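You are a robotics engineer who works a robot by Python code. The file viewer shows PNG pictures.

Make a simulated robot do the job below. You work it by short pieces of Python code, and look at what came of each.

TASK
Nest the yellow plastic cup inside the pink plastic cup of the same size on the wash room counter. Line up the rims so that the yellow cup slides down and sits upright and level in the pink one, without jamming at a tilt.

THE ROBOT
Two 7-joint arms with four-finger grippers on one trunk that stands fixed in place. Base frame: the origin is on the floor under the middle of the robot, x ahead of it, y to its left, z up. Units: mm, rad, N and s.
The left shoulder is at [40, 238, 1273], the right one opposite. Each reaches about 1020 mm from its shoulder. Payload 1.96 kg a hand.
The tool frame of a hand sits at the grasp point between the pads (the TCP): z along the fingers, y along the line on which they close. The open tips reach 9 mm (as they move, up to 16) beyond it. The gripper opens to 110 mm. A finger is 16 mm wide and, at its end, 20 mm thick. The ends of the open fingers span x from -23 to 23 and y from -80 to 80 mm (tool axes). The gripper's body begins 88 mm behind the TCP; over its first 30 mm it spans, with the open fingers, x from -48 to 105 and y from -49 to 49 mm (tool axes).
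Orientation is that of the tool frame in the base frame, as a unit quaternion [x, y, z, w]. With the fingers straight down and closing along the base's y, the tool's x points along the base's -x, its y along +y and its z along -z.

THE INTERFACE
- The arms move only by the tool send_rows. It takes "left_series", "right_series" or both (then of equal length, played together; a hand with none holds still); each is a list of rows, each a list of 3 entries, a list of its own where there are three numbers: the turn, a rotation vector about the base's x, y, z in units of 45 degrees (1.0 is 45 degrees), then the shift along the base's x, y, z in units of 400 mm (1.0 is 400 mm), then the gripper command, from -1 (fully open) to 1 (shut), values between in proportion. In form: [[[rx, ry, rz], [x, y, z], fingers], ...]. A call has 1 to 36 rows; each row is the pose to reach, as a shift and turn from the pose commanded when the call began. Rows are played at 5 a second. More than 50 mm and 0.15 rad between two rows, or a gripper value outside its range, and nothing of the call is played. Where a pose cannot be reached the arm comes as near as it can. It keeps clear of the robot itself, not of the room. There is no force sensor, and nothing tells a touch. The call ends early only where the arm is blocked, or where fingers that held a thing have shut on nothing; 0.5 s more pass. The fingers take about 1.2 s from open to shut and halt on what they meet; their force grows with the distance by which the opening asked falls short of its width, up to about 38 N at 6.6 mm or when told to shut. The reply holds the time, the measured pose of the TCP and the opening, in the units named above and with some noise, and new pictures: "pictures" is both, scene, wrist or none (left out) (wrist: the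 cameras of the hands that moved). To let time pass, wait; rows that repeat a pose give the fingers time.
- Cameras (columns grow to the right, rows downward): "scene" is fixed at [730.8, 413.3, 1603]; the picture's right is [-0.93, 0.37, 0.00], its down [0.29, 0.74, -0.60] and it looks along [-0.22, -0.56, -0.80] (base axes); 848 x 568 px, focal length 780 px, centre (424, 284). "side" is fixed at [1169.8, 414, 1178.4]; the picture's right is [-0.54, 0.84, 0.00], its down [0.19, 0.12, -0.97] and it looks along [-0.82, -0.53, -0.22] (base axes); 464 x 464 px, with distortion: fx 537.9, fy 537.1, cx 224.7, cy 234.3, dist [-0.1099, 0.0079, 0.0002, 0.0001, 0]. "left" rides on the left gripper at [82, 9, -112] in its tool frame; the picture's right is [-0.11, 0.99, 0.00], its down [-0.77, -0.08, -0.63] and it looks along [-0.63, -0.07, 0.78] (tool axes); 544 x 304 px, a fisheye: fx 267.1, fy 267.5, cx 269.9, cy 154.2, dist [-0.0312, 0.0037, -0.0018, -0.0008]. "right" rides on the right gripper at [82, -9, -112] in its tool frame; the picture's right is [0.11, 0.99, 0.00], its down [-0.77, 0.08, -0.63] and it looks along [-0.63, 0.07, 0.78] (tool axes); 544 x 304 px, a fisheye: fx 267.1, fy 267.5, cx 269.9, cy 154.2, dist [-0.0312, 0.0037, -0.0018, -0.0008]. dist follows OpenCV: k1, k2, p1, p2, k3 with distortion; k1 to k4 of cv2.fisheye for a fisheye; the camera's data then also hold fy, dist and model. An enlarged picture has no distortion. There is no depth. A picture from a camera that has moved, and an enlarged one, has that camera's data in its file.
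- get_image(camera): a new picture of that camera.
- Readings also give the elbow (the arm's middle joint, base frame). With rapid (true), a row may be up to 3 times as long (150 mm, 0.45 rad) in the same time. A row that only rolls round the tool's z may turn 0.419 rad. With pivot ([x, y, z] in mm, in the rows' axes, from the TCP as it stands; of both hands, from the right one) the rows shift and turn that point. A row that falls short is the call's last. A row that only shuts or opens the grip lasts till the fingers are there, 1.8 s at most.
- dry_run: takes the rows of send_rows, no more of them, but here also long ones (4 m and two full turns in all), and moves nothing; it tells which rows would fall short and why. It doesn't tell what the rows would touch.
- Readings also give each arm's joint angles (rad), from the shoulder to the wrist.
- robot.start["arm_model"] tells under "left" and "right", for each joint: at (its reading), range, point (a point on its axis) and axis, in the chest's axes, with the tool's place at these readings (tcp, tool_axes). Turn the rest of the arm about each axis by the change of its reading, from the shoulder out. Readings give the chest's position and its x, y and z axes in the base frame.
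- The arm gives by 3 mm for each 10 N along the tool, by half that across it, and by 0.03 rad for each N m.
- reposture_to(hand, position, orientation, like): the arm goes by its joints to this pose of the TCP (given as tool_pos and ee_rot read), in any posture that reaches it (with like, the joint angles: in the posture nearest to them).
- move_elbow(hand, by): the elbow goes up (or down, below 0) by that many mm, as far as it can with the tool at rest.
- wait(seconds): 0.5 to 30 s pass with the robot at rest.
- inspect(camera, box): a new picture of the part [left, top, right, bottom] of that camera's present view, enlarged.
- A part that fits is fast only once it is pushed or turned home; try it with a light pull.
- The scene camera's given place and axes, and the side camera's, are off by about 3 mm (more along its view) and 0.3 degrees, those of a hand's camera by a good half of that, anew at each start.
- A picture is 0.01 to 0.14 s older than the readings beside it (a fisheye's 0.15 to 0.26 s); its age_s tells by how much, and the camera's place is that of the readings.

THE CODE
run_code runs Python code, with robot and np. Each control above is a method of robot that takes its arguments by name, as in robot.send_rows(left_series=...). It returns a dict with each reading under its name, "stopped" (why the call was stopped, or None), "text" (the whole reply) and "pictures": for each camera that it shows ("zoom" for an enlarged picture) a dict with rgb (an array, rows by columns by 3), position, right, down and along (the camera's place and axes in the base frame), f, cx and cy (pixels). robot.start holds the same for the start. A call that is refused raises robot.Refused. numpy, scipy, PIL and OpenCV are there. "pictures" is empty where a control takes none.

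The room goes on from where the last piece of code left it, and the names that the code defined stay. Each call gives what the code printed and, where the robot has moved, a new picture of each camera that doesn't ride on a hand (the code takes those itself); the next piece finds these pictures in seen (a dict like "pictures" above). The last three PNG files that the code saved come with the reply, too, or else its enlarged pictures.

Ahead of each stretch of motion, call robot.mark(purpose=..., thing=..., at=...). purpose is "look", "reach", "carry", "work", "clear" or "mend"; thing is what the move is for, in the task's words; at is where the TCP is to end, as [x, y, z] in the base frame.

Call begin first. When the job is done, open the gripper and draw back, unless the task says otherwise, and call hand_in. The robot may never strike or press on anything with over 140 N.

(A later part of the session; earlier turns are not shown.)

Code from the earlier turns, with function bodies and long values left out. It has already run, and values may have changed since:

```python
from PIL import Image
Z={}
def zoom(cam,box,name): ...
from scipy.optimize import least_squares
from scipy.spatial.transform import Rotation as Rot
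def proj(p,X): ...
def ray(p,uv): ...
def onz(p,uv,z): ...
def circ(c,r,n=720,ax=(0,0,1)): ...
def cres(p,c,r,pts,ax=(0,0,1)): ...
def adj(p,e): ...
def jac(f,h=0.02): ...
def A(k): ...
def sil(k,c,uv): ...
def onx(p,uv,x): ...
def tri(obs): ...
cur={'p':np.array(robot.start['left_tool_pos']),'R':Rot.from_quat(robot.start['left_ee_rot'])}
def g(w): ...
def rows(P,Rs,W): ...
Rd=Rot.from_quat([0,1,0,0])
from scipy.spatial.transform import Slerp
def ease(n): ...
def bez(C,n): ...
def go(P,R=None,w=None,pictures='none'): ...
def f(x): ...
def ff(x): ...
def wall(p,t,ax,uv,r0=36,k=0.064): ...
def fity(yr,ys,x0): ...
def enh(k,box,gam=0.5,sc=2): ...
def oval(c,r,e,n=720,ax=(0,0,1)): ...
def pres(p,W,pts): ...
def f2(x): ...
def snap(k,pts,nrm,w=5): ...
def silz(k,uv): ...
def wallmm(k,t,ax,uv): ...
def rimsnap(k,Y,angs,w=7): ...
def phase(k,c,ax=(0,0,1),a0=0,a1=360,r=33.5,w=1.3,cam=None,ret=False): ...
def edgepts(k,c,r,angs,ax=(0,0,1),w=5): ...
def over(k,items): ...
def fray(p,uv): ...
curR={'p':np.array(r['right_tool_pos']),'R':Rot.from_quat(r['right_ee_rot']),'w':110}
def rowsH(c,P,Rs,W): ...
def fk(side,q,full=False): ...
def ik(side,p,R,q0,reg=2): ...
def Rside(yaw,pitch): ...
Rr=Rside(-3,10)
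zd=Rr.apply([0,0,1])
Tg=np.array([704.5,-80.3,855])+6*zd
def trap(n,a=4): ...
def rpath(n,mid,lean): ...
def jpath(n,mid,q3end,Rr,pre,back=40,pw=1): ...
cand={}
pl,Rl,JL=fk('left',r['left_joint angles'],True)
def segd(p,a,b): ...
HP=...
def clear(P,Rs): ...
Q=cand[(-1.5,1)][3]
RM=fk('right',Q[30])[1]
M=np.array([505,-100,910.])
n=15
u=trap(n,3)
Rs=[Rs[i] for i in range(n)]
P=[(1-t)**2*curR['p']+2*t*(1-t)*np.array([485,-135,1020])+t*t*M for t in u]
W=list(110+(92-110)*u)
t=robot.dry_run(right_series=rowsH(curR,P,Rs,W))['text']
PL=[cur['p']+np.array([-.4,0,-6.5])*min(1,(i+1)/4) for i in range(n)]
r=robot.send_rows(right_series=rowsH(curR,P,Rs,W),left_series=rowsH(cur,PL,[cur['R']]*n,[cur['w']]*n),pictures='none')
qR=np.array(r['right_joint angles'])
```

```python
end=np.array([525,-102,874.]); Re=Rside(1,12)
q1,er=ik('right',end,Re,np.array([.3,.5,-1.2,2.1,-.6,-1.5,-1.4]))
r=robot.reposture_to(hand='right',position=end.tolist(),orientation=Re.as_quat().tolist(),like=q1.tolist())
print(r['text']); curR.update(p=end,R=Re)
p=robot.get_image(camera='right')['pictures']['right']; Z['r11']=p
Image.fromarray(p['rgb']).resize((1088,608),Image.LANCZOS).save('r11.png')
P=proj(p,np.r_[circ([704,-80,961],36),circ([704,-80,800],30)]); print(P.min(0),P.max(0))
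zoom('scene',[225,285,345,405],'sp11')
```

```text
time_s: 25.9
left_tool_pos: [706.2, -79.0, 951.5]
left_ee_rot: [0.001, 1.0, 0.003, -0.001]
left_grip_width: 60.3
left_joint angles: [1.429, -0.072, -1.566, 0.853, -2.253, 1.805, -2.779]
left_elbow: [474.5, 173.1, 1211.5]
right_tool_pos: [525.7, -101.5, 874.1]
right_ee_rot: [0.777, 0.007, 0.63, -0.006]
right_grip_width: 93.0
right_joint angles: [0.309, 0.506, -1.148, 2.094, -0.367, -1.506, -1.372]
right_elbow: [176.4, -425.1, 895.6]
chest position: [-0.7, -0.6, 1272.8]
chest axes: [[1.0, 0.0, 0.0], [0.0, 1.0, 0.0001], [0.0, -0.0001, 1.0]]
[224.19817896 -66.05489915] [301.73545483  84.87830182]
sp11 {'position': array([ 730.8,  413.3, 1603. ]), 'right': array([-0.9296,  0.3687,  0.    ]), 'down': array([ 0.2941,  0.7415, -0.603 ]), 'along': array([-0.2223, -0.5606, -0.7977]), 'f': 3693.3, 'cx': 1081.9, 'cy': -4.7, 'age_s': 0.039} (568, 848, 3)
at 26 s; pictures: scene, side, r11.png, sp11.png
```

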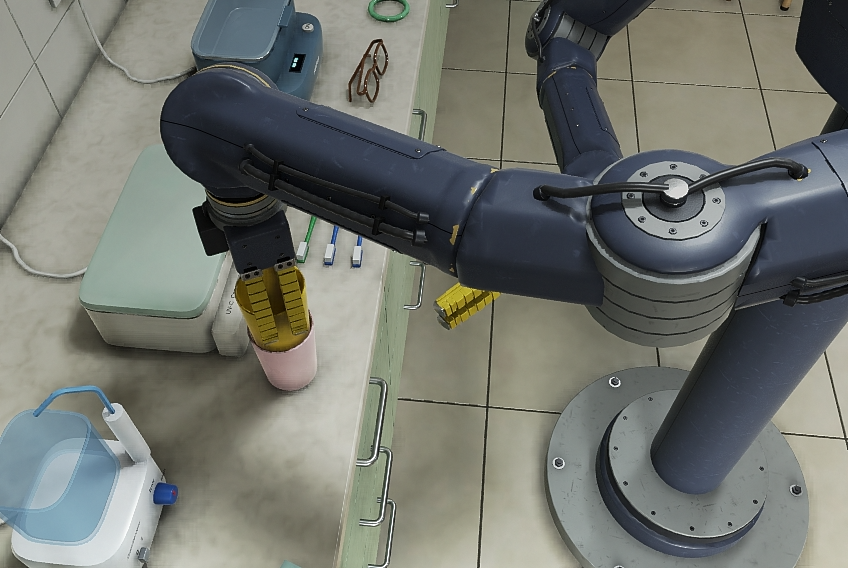

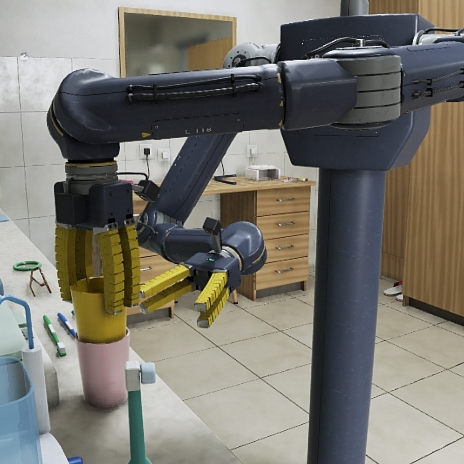

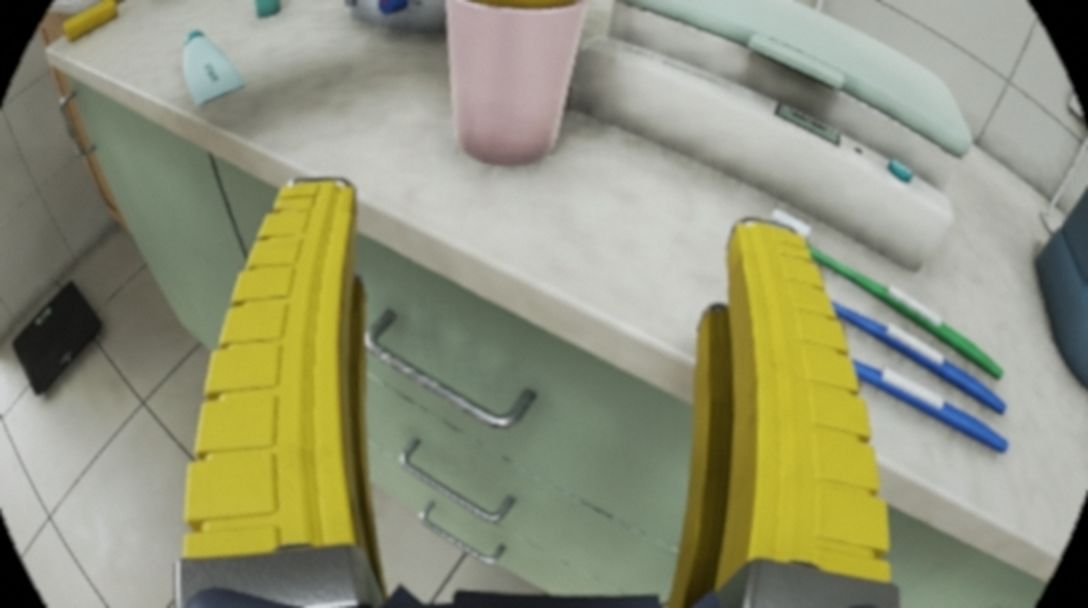

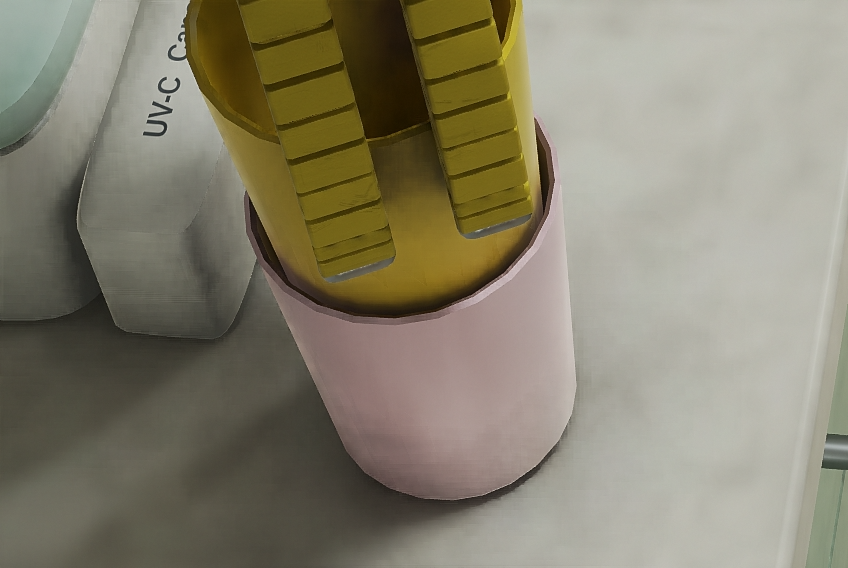

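```python
def goR(P,R=None,w=None,dry=False,rs=1.0):
    n=len(P); R=curR['R'] if R is None else R
    Rs=Slerp([0,1],Rot.concatenate([curR['R'],R]))(np.clip(ease(n)*rs,0,1))
    W=[curR['w']]*n if w is None else list(w)
    rw=rowsH(curR,P,[Rs[i] for i in range(n)],W)
    if dry: return robot.dry_run(right_series=rw)['text']
    r=robot.send_rows(right_series=rw,pictures='none')
    curR.update(p=np.array(P[-1],float),R=R,w=W[-1])
    print(r['stopped'],{k:r[k] for k in r if k.startswith('right') or k=='time_s'})
    return r
Tg=np.array([704.0,-80.5,855])+6*zd
P=bez([curR['p'],[570,-82,873],Tg-110*zd,Tg],11)
t=goR(P,Rr,dry=True,rs=1.6); print(t); assert t.startswith('every')
robot.mark(purpose='mend',thing='pink plastic cup',at=Tg.tolist())
r=goR(P,Rr,w=[92]*9+[86,80],rs=1.6)
zoom('right',[170,20,370,220],'rp12')
zoom('side',[45,270,215,440],'dp12')
zoom('scene',[215,280,365,430],'sp12')
```

```text
every row is in reach
None {'time_s': 28.4, 'right_tool_pos': [710.4, -81.4, 854.3], 'right_ee_rot': [0.765, -0.021, 0.644, 0.017], 'right_grip_width': 80.8, 'right_joint angles': [0.579, 0.319, -1.117, 1.557, -0.374, -1.267, -1.304], 'right_elbow': [287.9, -344.5, 922.6], "right joints allow a turn about the tool's z of": [2.618, -2.967]}
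rp12 {'position': array([614.4, -67.4, 954.4]), 'right': array([-0.0361, -0.9939,  0.1041]), 'down': array([-0.757 , -0.0409, -0.6522]), 'along': array([ 0.6525, -0.1024, -0.7508]), 'f': 618.9, 'cx': 271.5, 'cy': 371.8, 'age_s': 0.216} (544, 544, 3)
dp12 {'position': array([1169.8,  414. , 1178.4]), 'right': array([-0.543 ,  0.8397,  0.    ]), 'down': array([ 0.1874,  0.1212, -0.9748]), 'along': array([-0.8186, -0.5293, -0.2231]), 'f': 1414.2, 'cx': 488.0, 'cy': -94.0, 'age_s': 0.041} (464, 464, 3)
sp12 {'position': array([ 730.8,  413.3, 1603. ]), 'right': array([-0.9296,  0.3687,  0.    ]), 'down': array([ 0.2941,  0.7415, -0.603 ]), 'along': array([-0.2223, -0.5606, -0.7977]), 'f': 2954.7, 'cx': 931.4, 'cy': 15.1, 'age_s': 0.016} (568, 848, 3)
at 28 s; pictures: scene, side, rp12.png, dp12.png, sp12.png
```

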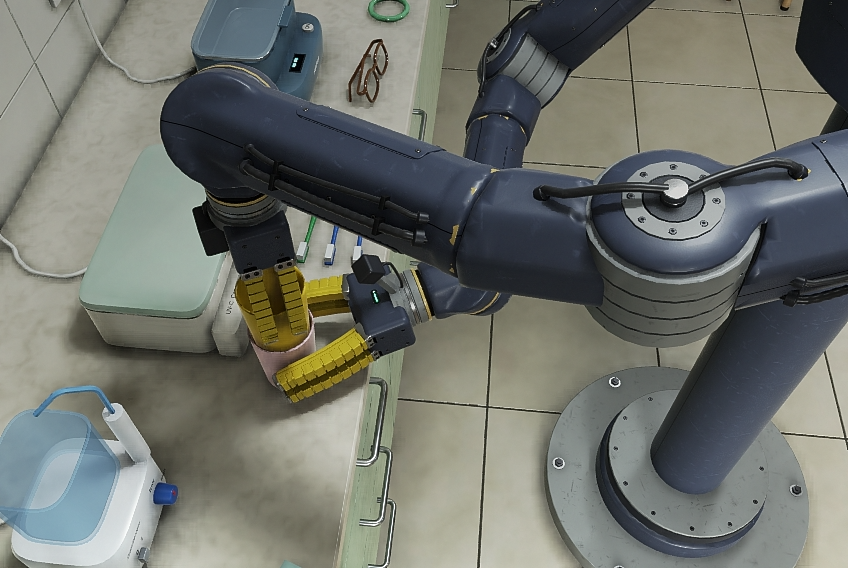

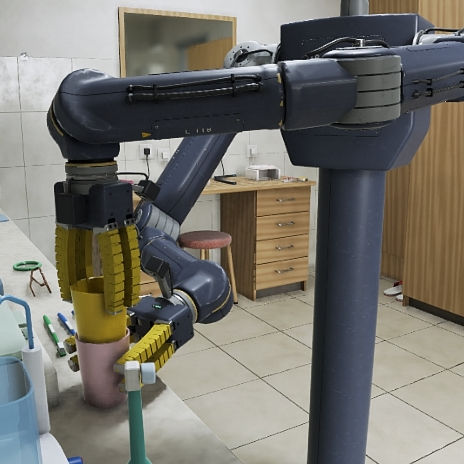

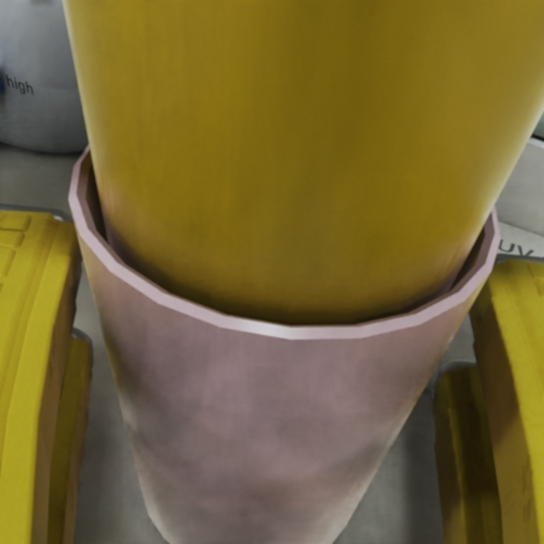

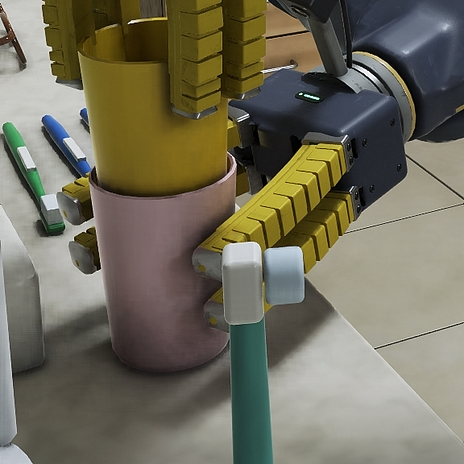

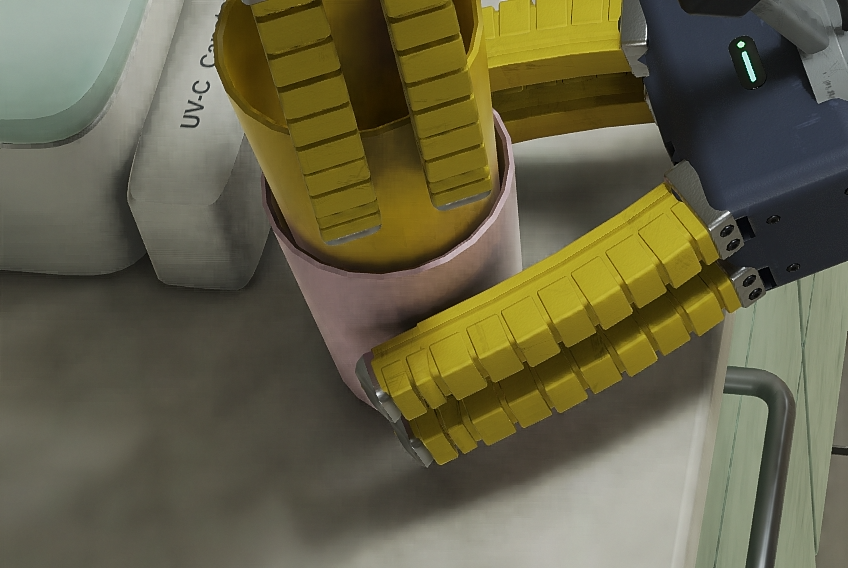

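```python
r=goR([Tg],w=[59])
U=np.array([704.0,-80.8,961.0])
robot.mark(purpose='mend',thing='yellow plastic cup',at=U.tolist())
e=[.2,.55,.85,1,1,1,1]; a=[0,0.05,.2,.45,.72,.92,1]
P=[cur['p']+(U-cur['p'])*t for t in e]; Rs=[Rot.from_euler('z',18*t,degrees=True)*Rd for t in a]
r=robot.send_rows(left_series=rowsH(cur,P,Rs,[cur['w']]*7),pictures='none'); cur.update(p=U,R=Rs[-1]); print(r['text'])
zoom('right',[170,20,370,220],'rp13')
zoom('left',[180,10,360,210],'ly13')
zoom('side',[45,260,200,415],'dy13')
zoom('scene',[215,255,355,395],'sy13')
```

```text
None {'time_s': 29.8, 'right_tool_pos': [710.5, -81.0, 852.5], 'right_ee_rot': [0.767, -0.021, 0.642, 0.017], 'right_grip_width': 66.1, 'right_joint angles': [0.583, 0.319, -1.119, 1.555, -0.37, -1.264, -1.306], 'right_elbow': [287.9, -344.5, 922.6], "right joints allow a turn about the tool's z of": [2.618, -2.967]}
time_s: 31.6
left_tool_pos: [704.6, -79.9, 962.1]
left_ee_rot: [-0.157, 0.988, 0.0, -0.003]
left_grip_width: 60.3
left_joint angles: [1.431, -0.068, -1.536, 0.86, -2.274, 1.833, -2.477]
left_elbow: [475.7, 175.8, 1211.7]
right_tool_pos: [710.9, -80.8, 853.9]
right_ee_rot: [0.767, -0.021, 0.642, 0.017]
right_grip_width: 66.1
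right_joint angles: [0.581, 0.321, -1.117, 1.557, -0.37, -1.265, -1.306]
right_elbow: [287.9, -344.5, 922.6]
left joints allow a turn about the tool's z of: [0.524, -5.585]
chest position: [-0.6, -0.4, 1272.8]
chest axes: [[1.0, 0.0, -0.0001], [0.0, 1.0, -0.0001], [0.0001, 0.0001, 1.0]]
rp13 {'position': array([615.2, -67. , 954.7]), 'right': array([-0.0334, -0.994 ,  0.1042]), 'down': array([-0.7583, -0.0427, -0.6504]), 'along': array([ 0.651 , -0.1008, -0.7523]), 'f': 618.9, 'cx': 271.5, 'cy': 371.8, 'age_s': 0.216} (544, 544, 3)
ly13 {'position': array([ 624.6,  -97.8, 1073.4]), 'right': array([-0.2061,  0.9786, -0.0019]), 'down': array([0.7646, 0.1623, 0.6238]), 'along': array([ 0.6107,  0.1272, -0.7816]), 'f': 634.2, 'cx': 271.5, 'cy': 403.3, 'age_s': 0.176} (544, 544, 3)
dy13 {'position': array([1169.8,  414. , 1178.4]), 'right': array([-0.543 ,  0.8397,  0.    ]), 'down': array([ 0.1874,  0.1212, -0.9748]), 'along': array([-0.8186, -0.5293, -0.2231]), 'f': 1561.0, 'cx': 535.4, 'cy': -74.9, 'age_s': 0.041} (464, 464, 3)
sy13 {'position': array([ 730.8,  413.3, 1603. ]), 'right': array([-0.9296,  0.3687,  0.    ]), 'down': array([ 0.2941,  0.7415, -0.603 ]), 'along': array([-0.2223, -0.5606, -0.7977]), 'f': 3165.7, 'cx': 987.9, 'cy': 117.7, 'age_s': 0.016} (568, 848, 3)
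at 32 s; pictures: scene, side, ly13.png, dy13.png, sy13.png
```

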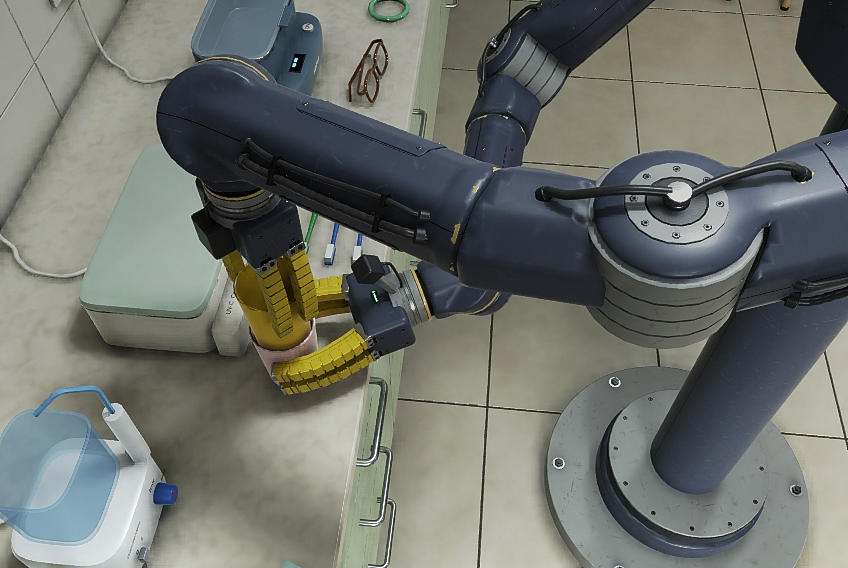

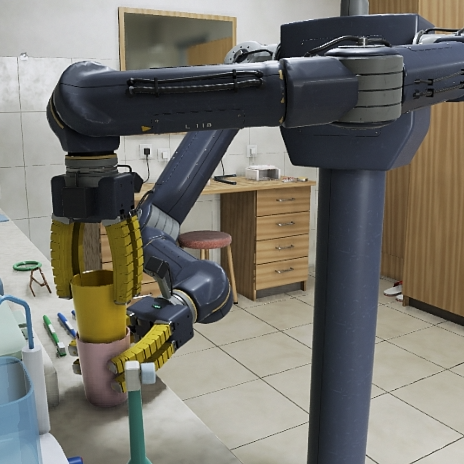

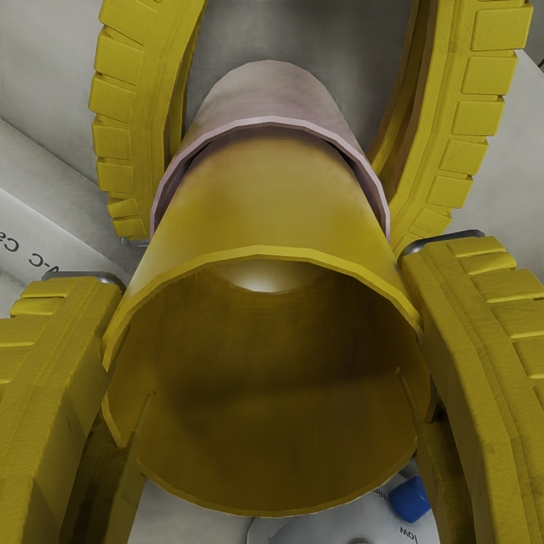

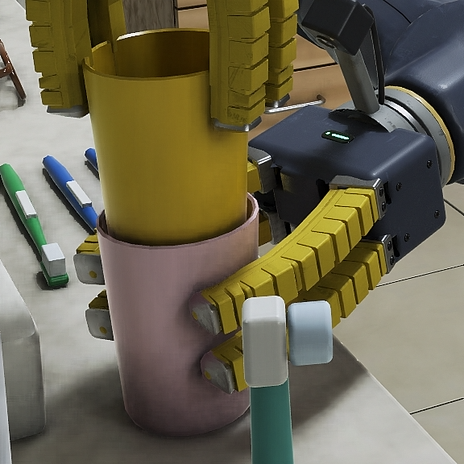

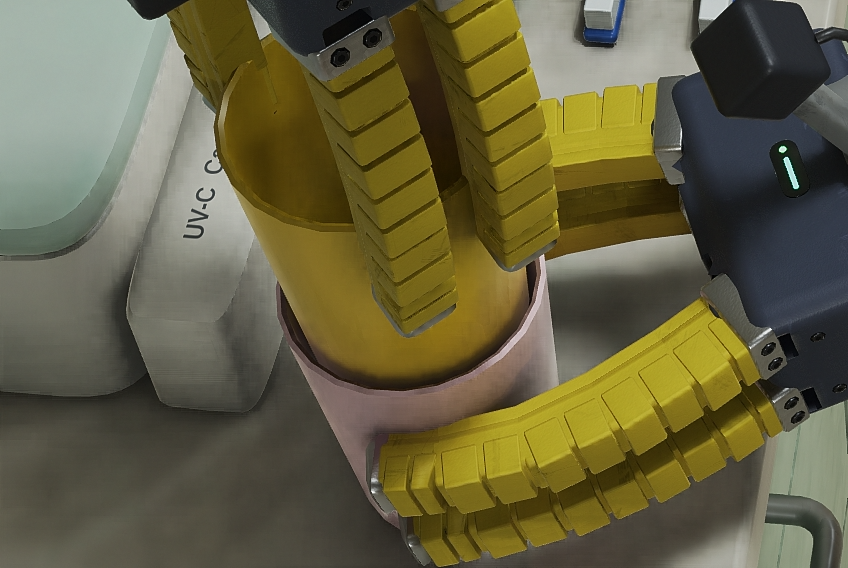

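```python
def fitc(yr,ys,x0,lab,yb={}):
    def ff(x):
        t=x[:3]; ax=np.array([x[3],x[4],93.6])
        return np.concatenate([cres(A(k),t,35.8,yr[k],ax) for k in yr]+[[wall(A(k),t,ax,u,35.8) for u in ys[k]] for k in ys]+[cres(A(k),t-ax,29.5,yb[k],ax) for k in yb])
    q=least_squares(ff,x0,jac=jac(ff),loss='soft_l1'); print(lab,q.x.round(1),'base',(q.x[:2]-q.x[3:]).round(1),'tilt deg',np.degrees(np.hypot(*q.x[3:])/93.6).round(2),q.fun.std().round(2)); print(q.fun.round(1)); return q.x
sn=lambda D:{k:snap(k,D[k],(1,0),4) for k in D}
Y=fitc({'ly13':[(104,335),(130,297),(168,269),(212,251),(262,245),(312,249),(358,264),(395,291),(421,327),(223,512),(265,517),(307,514),(346,502)],
 'dy13':[(83,60),(130,35),(170,29),(205,31)],'sy13':[(215,130),(221,100),(236,73),(220,160)]},
 sn({'dy13':[(87,100),(95,160),(103,215),(248,150),(247,195)],'sy13':[(240,205),(265,255),(295,315)],'ly13':[(135,272),(160,218),(385,232),(365,190)]}),[704,-80,973,0,0],'yellow')
K=fitc({'ly13':[(150,210),(160,180),(178,153),(204,132),(236,119),(271,116),(306,119),(338,132),(364,154),(381,182),(390,213)],'sy13':[(276,300),(280,325),(546,275)],'dy13':[(97,222),(259,207)]},
 sn({'dy13':[(101,260),(118,370),(123,400),(258,235)],'sy13':[(300,368),(330,428),(360,486),(552,330),(555,370)],'ly13':[(200,110),(340,112)]}),[704,-80,894,0,0],'pink',{'dy13':[(160,436),(185,438),(215,432)],'ly13':[(248,63),(270,60),(292,63)]})
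phase('ly13',Y[:3],np.r_[Y[3:],93.6],a0=148,a1=248); phase('ly13',K[:3],np.r_[K[3:],93.6],a0=140,a1=255); phase('rp13',K[:3],np.r_[K[3:],93.6],a0=120,a1=230);phase('rp12',[703.9,-80.3,894],a0=120,a1=230)
Image.fromarray(Z['rp13']['rgb']).save('rp13.png')
```

```text
yellow [704.8 -80.6 972.    2.5   0.4] base [702.4 -81. ] tilt deg 1.52 2.04
[ 0.6  0.1  0.3 -0.4  0.6  0.3  0.3  3.4  7.3 -0.7 -0.9 -1.   0.4  2.1
  1.6  1.2  2.9  3.8  4.7  6.   3.5 -0.2  0.3  0.6  0.3 -0.8 -1.5 -0.9
  0.4  0.8  0.9  1.9 -0.5]
pink [702.9 -80.6 893.9   2.2   0.8] base [700.7 -81.3] tilt deg 1.41 1.28
[-2.5 -1.1 -0.6  0.5  2.   4.   1.9  0.5 -0.   0.4 -0.4  0.5  0.9 -1.9
  0.5 -1.3  0.2 -0.1  0.1  0.6 -0.4 -0.2  0.1  1.3  0.7  3.2 -0.2 -0.
 -1.2 -1.2  0.2  1.   0.5]
ly13 vertex at 1.3 deg  amp 0.12  mad 0.06  r 33.7
ly13 vertex at 12.5 deg  amp 0.09  mad 0.04  r 33.6
rp13 vertex at 11.7 deg  amp 0.14  mad 0.22  r 33.7
rp12 vertex at 9.6 deg  amp 0.02  mad 0.07  r 32.5
at 32 s; pictures: rp13.png
```

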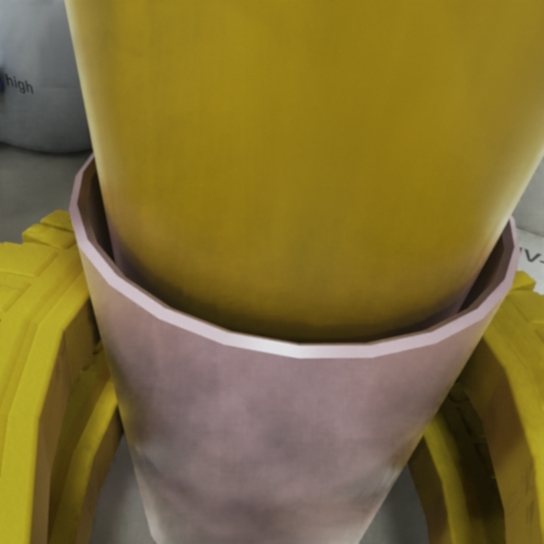

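```python
D=np.array([703.3,-80.7,920.0])
robot.mark(purpose='carry',thing='yellow plastic cup',at=D.tolist())
n=9; P=bez([cur['p'],D],n); R17=Rot.from_euler('z',17.3,degrees=True)*Rd
r=robot.send_rows(left_series=rowsH(cur,P,[R17]*n,[58.3]*n),pictures='none'); cur.update(p=D,R=R17,w=58.3); print(r['text'])
if r['stopped']: cur.update(p=np.array(r['left_tool_pos']),R=Rot.from_quat(r['left_ee_rot']))
zoom('scene',[215,255,355,395],'sy14')
zoom('right',[170,0,370,200],'rp14')
zoom('left',[180,30,360,230],'ly14')
zoom('side',[45,260,200,415],'dy14')
```

```text
time_s: 33.6
left_tool_pos: [704.3, -80.3, 920.9]
left_ee_rot: [-0.152, 0.988, 0.001, 0.002]
left_grip_width: 58.6
left_joint angles: [1.367, -0.079, -1.524, 0.836, -2.325, 1.785, -2.473]
left_elbow: [470.2, 171.9, 1186.2]
right_tool_pos: [709.6, -82.1, 853.6]
right_ee_rot: [0.765, -0.021, 0.643, 0.018]
right_grip_width: 66.1
right_joint angles: [0.579, 0.321, -1.119, 1.557, -0.375, -1.265, -1.304]
right_elbow: [286.2, -350.6, 922.8]
left joints allow a turn about the tool's z of: [0.524, -5.585]
chest position: [-0.7, -0.5, 1272.8]
chest axes: [[1.0, 0.0, 0.0], [0.0, 1.0, 0.0], [0.0, 0.0, 1.0]]
sy14 {'position': array([ 730.8,  413.3, 1603. ]), 'right': array([-0.9296,  0.3687,  0.    ]), 'down': array([ 0.2941,  0.7415, -0.603 ]), 'along': array([-0.2223, -0.5606, -0.7977]), 'f': 3165.7, 'cx': 987.9, 'cy': 117.7, 'age_s': 0.015} (568, 848, 3)
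rp14 {'position': array([614.1, -67.7, 953.7]), 'right': array([-0.0364, -0.994 ,  0.1038]), 'down': array([-0.7565, -0.0405, -0.6528]), 'along': array([ 0.6531, -0.1022, -0.7504]), 'f': 596.2, 'cx': 271.5, 'cy': 426.9, 'age_s': 0.215} (544, 544, 3)
ly14 {'position': array([ 622.1,  -97.5, 1031.8]), 'right': array([-0.1984,  0.9801, -0.0006]), 'down': array([0.7588, 0.1539, 0.6328]), 'along': array([ 0.6203,  0.1251, -0.7743]), 'f': 651.5, 'cx': 271.5, 'cy': 344.8, 'age_s': 0.176} (544, 544, 3)
dy14 {'position': array([1169.8,  414. , 1178.4]), 'right': array([-0.543 ,  0.8397,  0.    ]), 'down': array([ 0.1874,  0.1212, -0.9748]), 'along': array([-0.8186, -0.5293, -0.2231]), 'f': 1561.0, 'cx': 535.4, 'cy': -74.9, 'age_s': 0.04} (464, 464, 3)
at 34 s; pictures: scene, side, rp14.png, ly14.png, dy14.png
```

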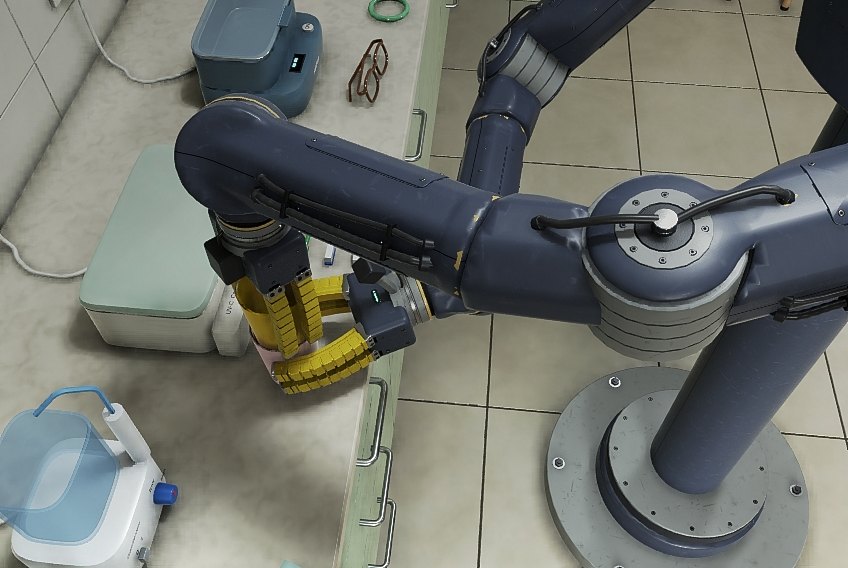

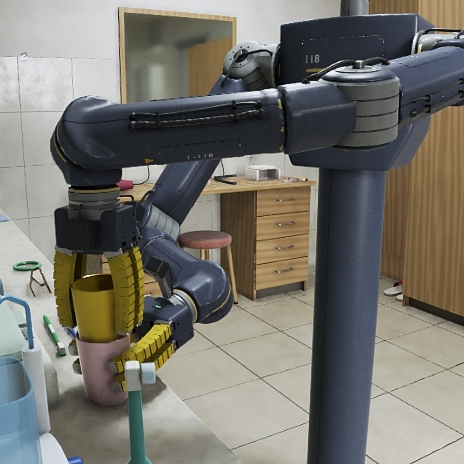

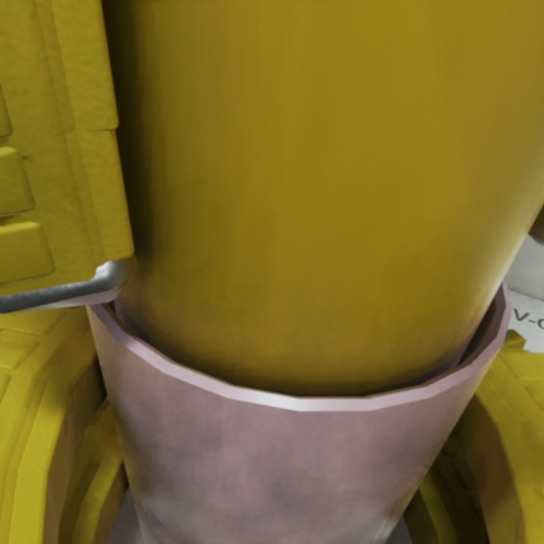

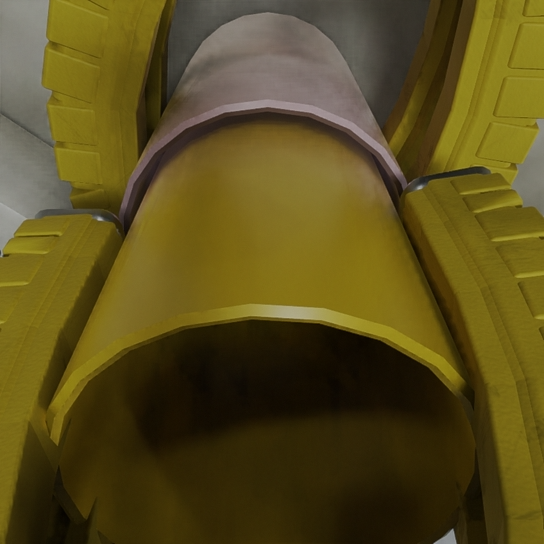

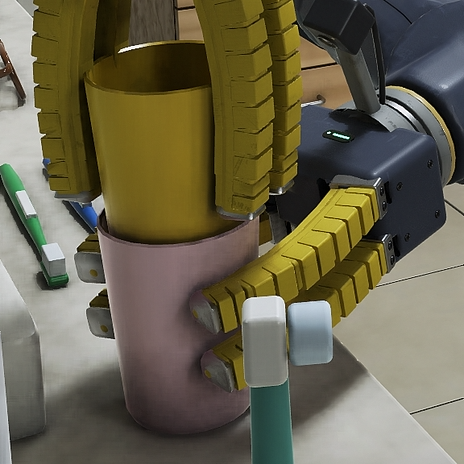

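```python
Y=fitc({'ly14':[(46,418),(74,375),(120,340),(181,315),(250,304),(322,307),(388,325),(440,357)],
 'dy14':[(82,78),(95,62),(130,47),(170,40),(203,41)]},
 sn({'dy14':[(87,115),(95,170),(103,222)],'ly14':[(75,350),(100,290),(135,215),(440,310),(415,255),(385,190)],'rp14':[(535,212),(505,270),(475,330)]}),[704,-80,966,0,0],'yellow')
K=fitc({'ly14':[(128,190),(152,150),(186,120),(227,104),(270,99),(313,104),(352,122),(384,150)],'dy14':[(97,222)],'rp14':[(225,397),(300,411),(372,410),(432,397),(478,372),(505,340),(165,373)]},
 sn({'dy14':[(101,260),(118,370),(123,400)],'ly14':[(170,100),(190,62),(370,110),(352,72)],'rp14':[(103,370),(125,470),(470,400),(430,470)]}),[704,-80,894,0,0],'pink',{'dy14':[(160,436),(185,438),(215,432)],'ly14':[(243,16),(270,12),(295,16)]})
phase('ly14',Y[:3],np.r_[Y[3:],93.6],a0=155,a1=240,r=33.7); phase('ly14',K[:3],np.r_[K[3:],93.6],a0=145,a1=250)
zoom('side',[60,265,150,355],'dz14')
Image.fromarray(Z['sy14']['rgb']).save('sy14.png')
```

```text
yellow [704.1 -80.6 964.7   3.7   1.7] base [700.4 -82.2] tilt deg 2.5 0.91
[ 0.1  1.3  1.  -0.1 -0.5 -1.1 -0.6  2.2 -1.5  0.8 -0.4 -1.2 -0.2  0.2
 -0.1  0.3  1.2 -0.2 -1.6 -0.4 -0.1  0.5  1.3  0.3 -0.7]
pink [702.2 -81.4 894.7   2.8   0. ] base [699.4 -81.4] tilt deg 1.73 2.37
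[ 3.5  3.6  1.2  1.   0.3 -1.4 -0.6  0.3  1.1  0.6  0.8  0.7 -0.8 -2.7
 -6.1  0.1 -0.   0.4  0.5  4.2  2.9  1.4  0.2  2.7  1.2  4.5  4.2 -3.
 -4.  -3.7  0.5  0.7  0.5]
ly14 vertex at 0.4 deg  amp 0.09  mad 0.05  r 33.7
ly14 vertex at 11.2 deg  amp 0.11  mad 0.03  r 34.0
dz14 {'position': array([1169.8,  414. , 1178.4]), 'right': array([-0.543 ,  0.8397,  0.    ]), 'down': array([ 0.1874,  0.1212, -0.9748]), 'along': array([-0.8186, -0.5293, -0.2231]), 'f': 2697.5, 'cx': 839.4, 'cy': -153.5, 'age_s': 0.04} (464, 464, 3)
at 34 s; pictures: dz14.png, sy14.png
```

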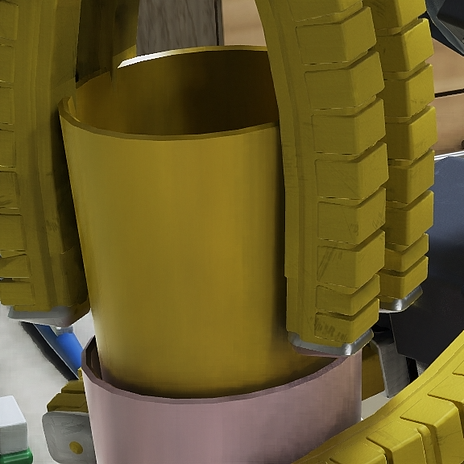

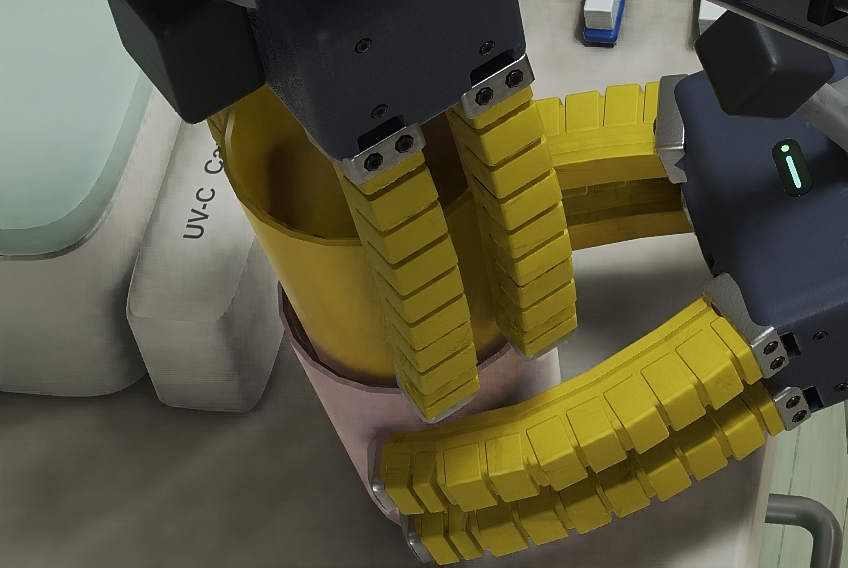

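```python
def autosil(k,X,hs,sides,w=6):
    p=A(k); t=X[:3]; ax=np.r_[X[3:],93.6]; ax=ax/np.linalg.norm(ax); out=[]
    for sd,hh in zip(sides,hs):
        for h in hh:
            c=t-ax*h; n=np.cross(c-p['position'],ax); n/=np.linalg.norm(n)
            out.append(proj(p,c+sd*n*(35.8-.064*h))[0])
    return snap(k,out,(1,0),w)
def lat(k,uv,c=np.array([703.9,-80.3])):
    p=A(k); d=ray(p,uv); o=p['position']; t=((c-o[:2])@d[:2])/(d[:2]@d[:2]); X=o+t*d
    n=np.cross(d,[0,0,1]); n/=np.linalg.norm(n); return round(float((X[:2]-c)@n[:2]),2),int(X[2])
zoom('scene',[225,285,345,405],'sp15'); zoom('side',[55,315,155,415],'dp15')
for k0,k1,p0,p1 in (('sp','sp15',[(277,300),(300,353),(322,402),(340,442)],[(283,300),(308,353),(331,402),(350,442)]),('dp','dp15',[(104,140),(116,230),(127,305),(136,368)],[(106,140),(119,230),(130,305),(140,368)])):
    print(k0,[lat(k0,u) for u in snap(k0,p0,(1,0),8)]); print(k1,[lat(k1,u) for u in snap(k1,p1,(1,0),8)])
```

```text
sp15 {'position': array([ 730.8,  413.3, 1603. ]), 'right': array([-0.9296,  0.3687,  0.    ]), 'down': array([ 0.2941,  0.7415, -0.603 ]), 'along': array([-0.2223, -0.5606, -0.7977]), 'f': 3693.3, 'cx': 1081.9, 'cy': -4.7, 'age_s': 0.015} (568, 848, 3)
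dp15 {'position': array([1169.8,  414. , 1178.4]), 'right': array([-0.543 ,  0.8397,  0.    ]), 'down': array([ 0.1874,  0.1212, -0.9748]), 'along': array([-0.8186, -0.5293, -0.2231]), 'f': 2394.5, 'cx': 774.8, 'cy': -361.4, 'age_s': 0.04} (464, 464, 3)
sp [(-34.5, 867), (-32.87, 842), (-31.32, 818), (-30.02, 798)]
sp15 [(-31.7, 865), (-29.77, 840), (-29.23, 817), (-26.9, 795)]
dp [(-35.45, 881), (-33.46, 853), (-30.94, 828), (-30.43, 807)]
dp15 [(-33.98, 881), (-31.49, 852), (-28.66, 828), (-27.63, 807)]
at 34 s; pictures: sp15.png, dp15.png
```

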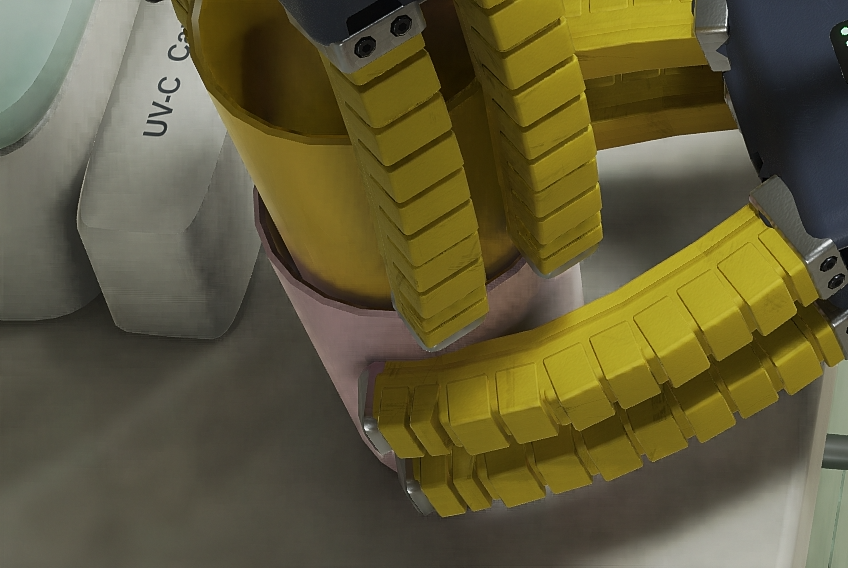

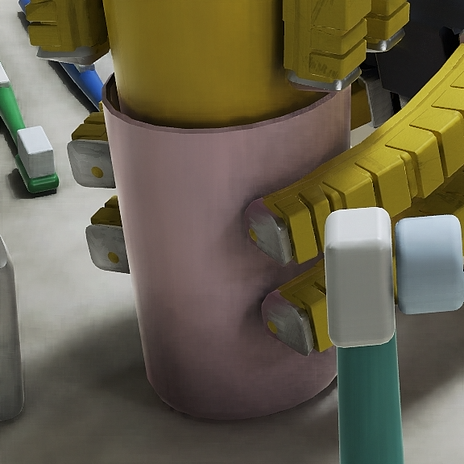

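```python
U=np.array([701.0,-80.6,930.0])
robot.mark(purpose='mend',thing='yellow plastic cup',at=U.tolist())
e=[0,.25,.6,.9,1,1]; a=[0,0.03,.2,.5,.82,1]
P=[cur['p']+(U-cur['p'])*t for t in e]; Rs=[Rot.from_euler('z',17.3+10.7*t,degrees=True)*Rd for t in a]
r=robot.send_rows(left_series=rowsH(cur,P,Rs,[52]*6),pictures='none'); cur.update(p=U,R=Rs[-1],w=52); print(r['text'])
assert not r['stopped']
r=goR([curR['p']],w=[78])
zoom('right',[170,0,370,200],'rp16')
zoom('scene',[215,255,355,395],'sy16')
zoom('left',[175,40,365,260],'ly16')
zoom('side',[45,260,200,415],'dy16')
```

```text
time_s: 35.8
left_tool_pos: [701.9, -78.8, 930.6]
left_ee_rot: [-0.242, 0.97, 0.001, 0.003]
left_grip_width: 56.3
left_joint angles: [1.374, -0.07, -1.51, 0.862, -2.344, 1.81, -2.286]
left_elbow: [469.7, 174.1, 1190.1]
right_tool_pos: [709.0, -81.0, 854.1]
right_ee_rot: [0.765, -0.021, 0.644, 0.017]
right_grip_width: 66.1
right_joint angles: [0.578, 0.321, -1.119, 1.559, -0.377, -1.265, -1.302]
right_elbow: [288.5, -350.8, 922.2]
left joints allow a turn about the tool's z of: [0.698, -5.411]
chest position: [-0.7, -0.4, 1272.8]
chest axes: [[1.0, 0.0, 0.0], [0.0, 1.0, -0.0001], [0.0, 0.0001, 1.0]]
None {'time_s': 36.8, 'right_tool_pos': [710.0, -80.2, 854.0], 'right_ee_rot': [0.765, -0.021, 0.644, 0.017], 'right_grip_width': 79.3, 'right_joint angles': [0.579, 0.319, -1.119, 1.557, -0.377, -1.265, -1.3], 'right_elbow': [285.2, -347.3, 921.1], "right joints allow a turn about the tool's z of": [2.618, -2.967]}
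rp16 {'position': array([613.9, -67.3, 953.5]), 'right': array([-0.036 , -0.9941,  0.1025]), 'down': array([-0.7556, -0.0402, -0.6538]), 'along': array([ 0.6541, -0.1009, -0.7496]), 'f': 596.2, 'cx': 271.5, 'cy': 426.9, 'age_s': 0.215} (544, 544, 3)
sy16 {'position': array([ 730.8,  413.3, 1603. ]), 'right': array([-0.9296,  0.3687,  0.    ]), 'down': array([ 0.2941,  0.7415, -0.603 ]), 'along': array([-0.2223, -0.5606, -0.7977]), 'f': 3165.7, 'cx': 987.9, 'cy': 117.7, 'age_s': 0.015} (568, 848, 3)
ly16 {'position': array([ 623.9, -111.7, 1040.6]), 'right': array([-0.3727,  0.9279, -0.0004]), 'down': array([0.7182, 0.2887, 0.6331]), 'along': array([ 0.5876,  0.2356, -0.7741]), 'f': 588.1, 'cx': 271.5, 'cy': 283.9, 'age_s': 0.176} (544, 544, 3)
dy16 {'position': array([1169.8,  414. , 1178.4]), 'right': array([-0.543 ,  0.8397,  0.    ]), 'down': array([ 0.1874,  0.1212, -0.9748]), 'along': array([-0.8186, -0.5293, -0.2231]), 'f': 1561.0, 'cx': 535.4, 'cy': -74.9, 'age_s': 0.04} (464, 464, 3)
at 37 s; pictures: scene, side, sy16.png, ly16.png, dy16.png
```

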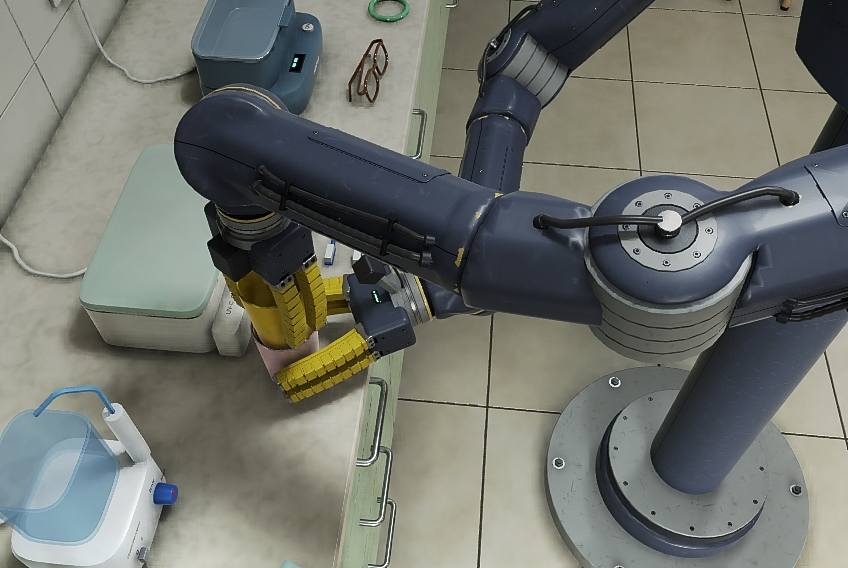

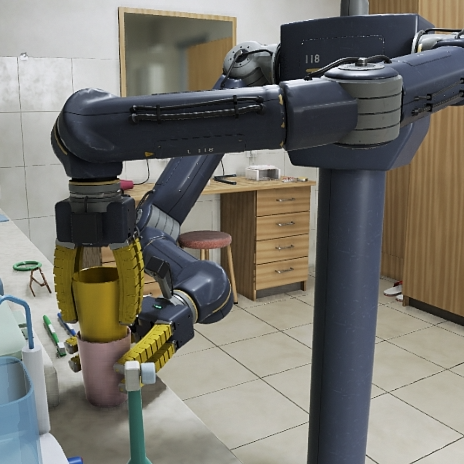

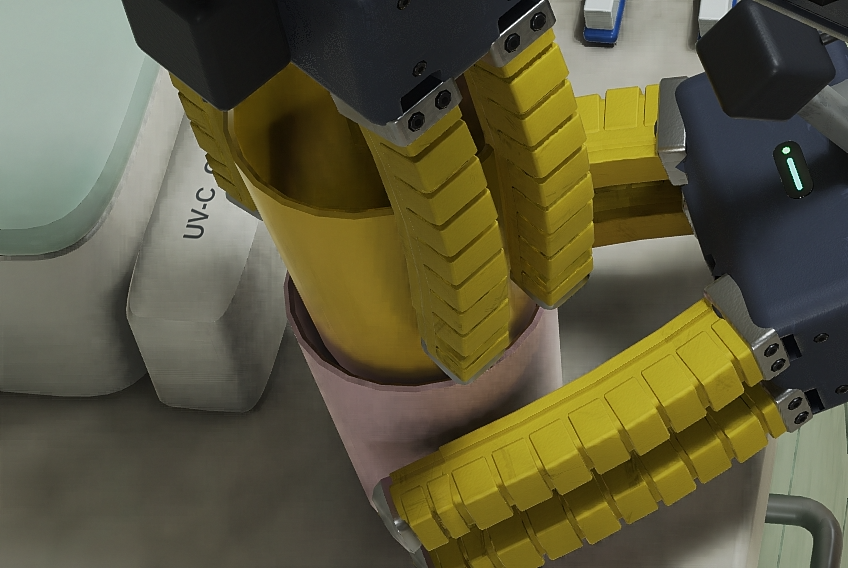

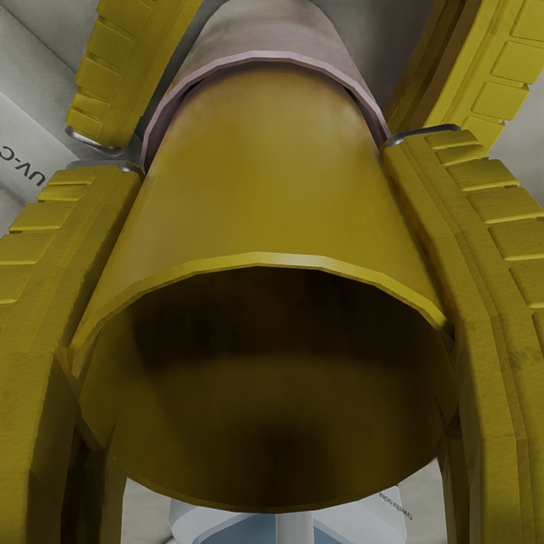

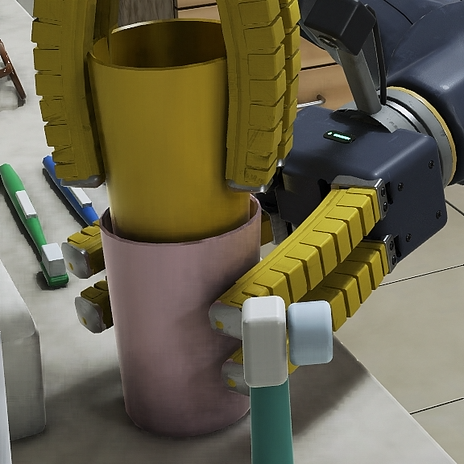

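```python
zoom('scene',[225,285,345,405],'sp16'); zoom('side',[55,315,155,415],'dp16'); zoom('side',[58,258,153,353],'dz16')
print('pink',[lat('sp16',u) for u in snap('sp16',[(283,300),(308,353),(331,402),(350,442)],(1,0),8)],[lat('dp16',u) for u in snap('dp16',[(110,140),(122,230),(132,305),(140,368)],(1,0),8)])
```

```text
sp16 {'position': array([ 730.8,  413.3, 1603. ]), 'right': array([-0.9296,  0.3687,  0.    ]), 'down': array([ 0.2941,  0.7415, -0.603 ]), 'along': array([-0.2223, -0.5606, -0.7977]), 'f': 3693.3, 'cx': 1081.9, 'cy': -4.7, 'age_s': 0.015} (568, 848, 3)
dp16 {'position': array([1169.8,  414. , 1178.4]), 'right': array([-0.543 ,  0.8397,  0.    ]), 'down': array([ 0.1874,  0.1212, -0.9748]), 'along': array([-0.8186, -0.5293, -0.2231]), 'f': 2394.5, 'cx': 774.8, 'cy': -361.4, 'age_s': 0.04} (464, 464, 3)
dz16 {'position': array([1169.8,  414. , 1178.4]), 'right': array([-0.543 ,  0.8397,  0.    ]), 'down': array([ 0.1874,  0.1212, -0.9748]), 'along': array([-0.8186, -0.5293, -0.2231]), 'f': 2557.4, 'cx': 805.8, 'cy': -111.8, 'age_s': 0.04} (464, 464, 3)
pink [(-31.53, 865), (-30.71, 841), (-29.74, 817), (-26.61, 795)] [(-32.86, 881), (-30.99, 852), (-29.23, 828), (-28.07, 807)]
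at 37 s; pictures: sp16.png, dp16.png, dz16.png
```

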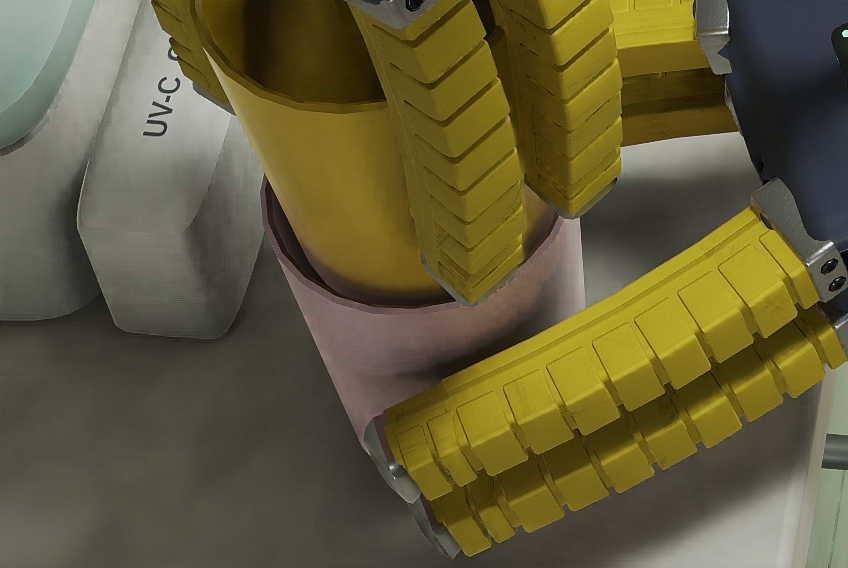

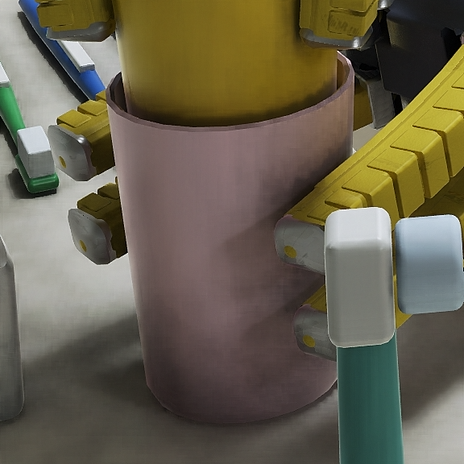

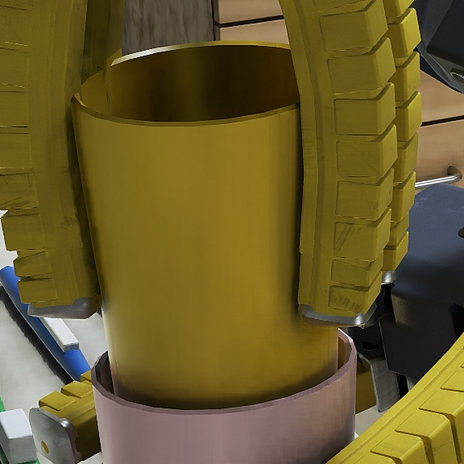

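```python
print('pink',[lat('sp16',u) for u in snap('sp16',[(275,255),(295,300),(320,353),(342,402),(360,442),(582,240),(585,300)],(1,0),5)])
print('pink0',[lat('sp',u) for u in snap('sp',[(566,240),(571,300)],(1,0),5)])
print('yel',[lat('sp16',u) for u in snap('sp16',[(242,130),(262,168),(285,216),(305,258)],(1,0),5)],[lat('dz16',u) for u in snap('dz16',[(76,135),(88,220),(102,325),(108,360),(339,340),(338,365)],(1,0),4)])
yr={'ly16':[(68,352),(92,314),(135,283),(192,262),(255,252),(320,256),(380,272),(427,300),(195,505),(245,511),(295,512),(345,504),(390,487),(424,465),(150,490)],
 'dz16':[(71,97),(85,79),(120,59),(165,47),(215,41),(260,41)],'sp16':[(196,15)]}
Y=fitc(yr,sn({'dz16':[(76,135),(88,220),(102,325),(108,360),(339,340),(338,365)],'sp16':[(242,130),(262,168),(285,216),(305,258)],'ly16':[(100,275),(130,205),(165,135),(425,258),(395,190),(365,122)]}),[704,-80,974,0,0],'yellow')
K=fitc({'ly16':[(141,150),(148,122),(167,93),(195,69),(230,54),(268,49),(305,55),(340,70),(368,93)],'dp16':[(106,95),(354,72)],'sp16':[(260,195)]},
 sn({'dp16':[(111,140),(123,230),(133,305),(143,368),(353,130)],'sp16':[(275,255),(295,300),(320,353),(342,402),(360,442),(582,240),(585,300)],'ly16':[(180,68),(200,34),(360,72),(338,33)]}),[701,-80,894,0,0],'pink',{'dp16':[(200,421),(240,423),(290,411)]})
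phase('ly16',Y[:3],np.r_[Y[3:],93.6],a0=160,a1=255,r=33.7); phase('ly16',K[:3],np.r_[K[3:],93.6],a0=150,a1=260)
```

```text
pink [(-31.65, 885), (-30.4, 865), (-28.88, 840), (-27.41, 815), (-26.14, 795), (37.14, 859), (35.29, 833)]
pink0 [(33.74, 860), (31.98, 834)]
yel [(-30.13, 935), (-28.71, 919), (-26.85, 898), (-25.22, 879)] [(-33.75, 964), (-31.84, 940), (-29.01, 909), (-28.83, 899), (32.78, 899), (32.4, 891)]
yellow [701.6 -80.1 975.4   2.1   1.5] base [699.5 -81.7] tilt deg 1.58 1.54
[ 1.2 -0.   0.2  0.7 -0.4 -0.3 -1.   0.2 -0.3  1.  -0.7 -1.3 -0.5  0.9
  0.1 -0.4  4.1  1.  -0.2 -0.8 -0.8  6.3  2.2  1.5 -0.9  1.  -0.1  0.1
  0.  -0.1 -0.2 -0.1  0.4 -0.1 -0.1 -3.  -2.3  1.7]
pink [700.5 -80.9 893.6   0.   -0. ] base [700.4 -80.9] tilt deg 0.03 0.72
[-0.1 -0.6  0.2  0.   0.2  0.1  0.8  0.4 -0.3 -0.2 -0.  -0.5  0.4  0.4
 -0.2  0.4  3.  -0.6 -0.3  0.1  0.4  0.7  1.2  0.4  0.8  0.3  1.3  0.9
 -0.2 -0.9  0.9]
ly16 vertex at 9.3 deg  amp 0.11  mad 0.02  r 33.3
ly16 vertex at 12.8 deg  amp 0.12  mad 0.03  r 34.1
at 37 s; pictures: none, as the robot has not moved
```

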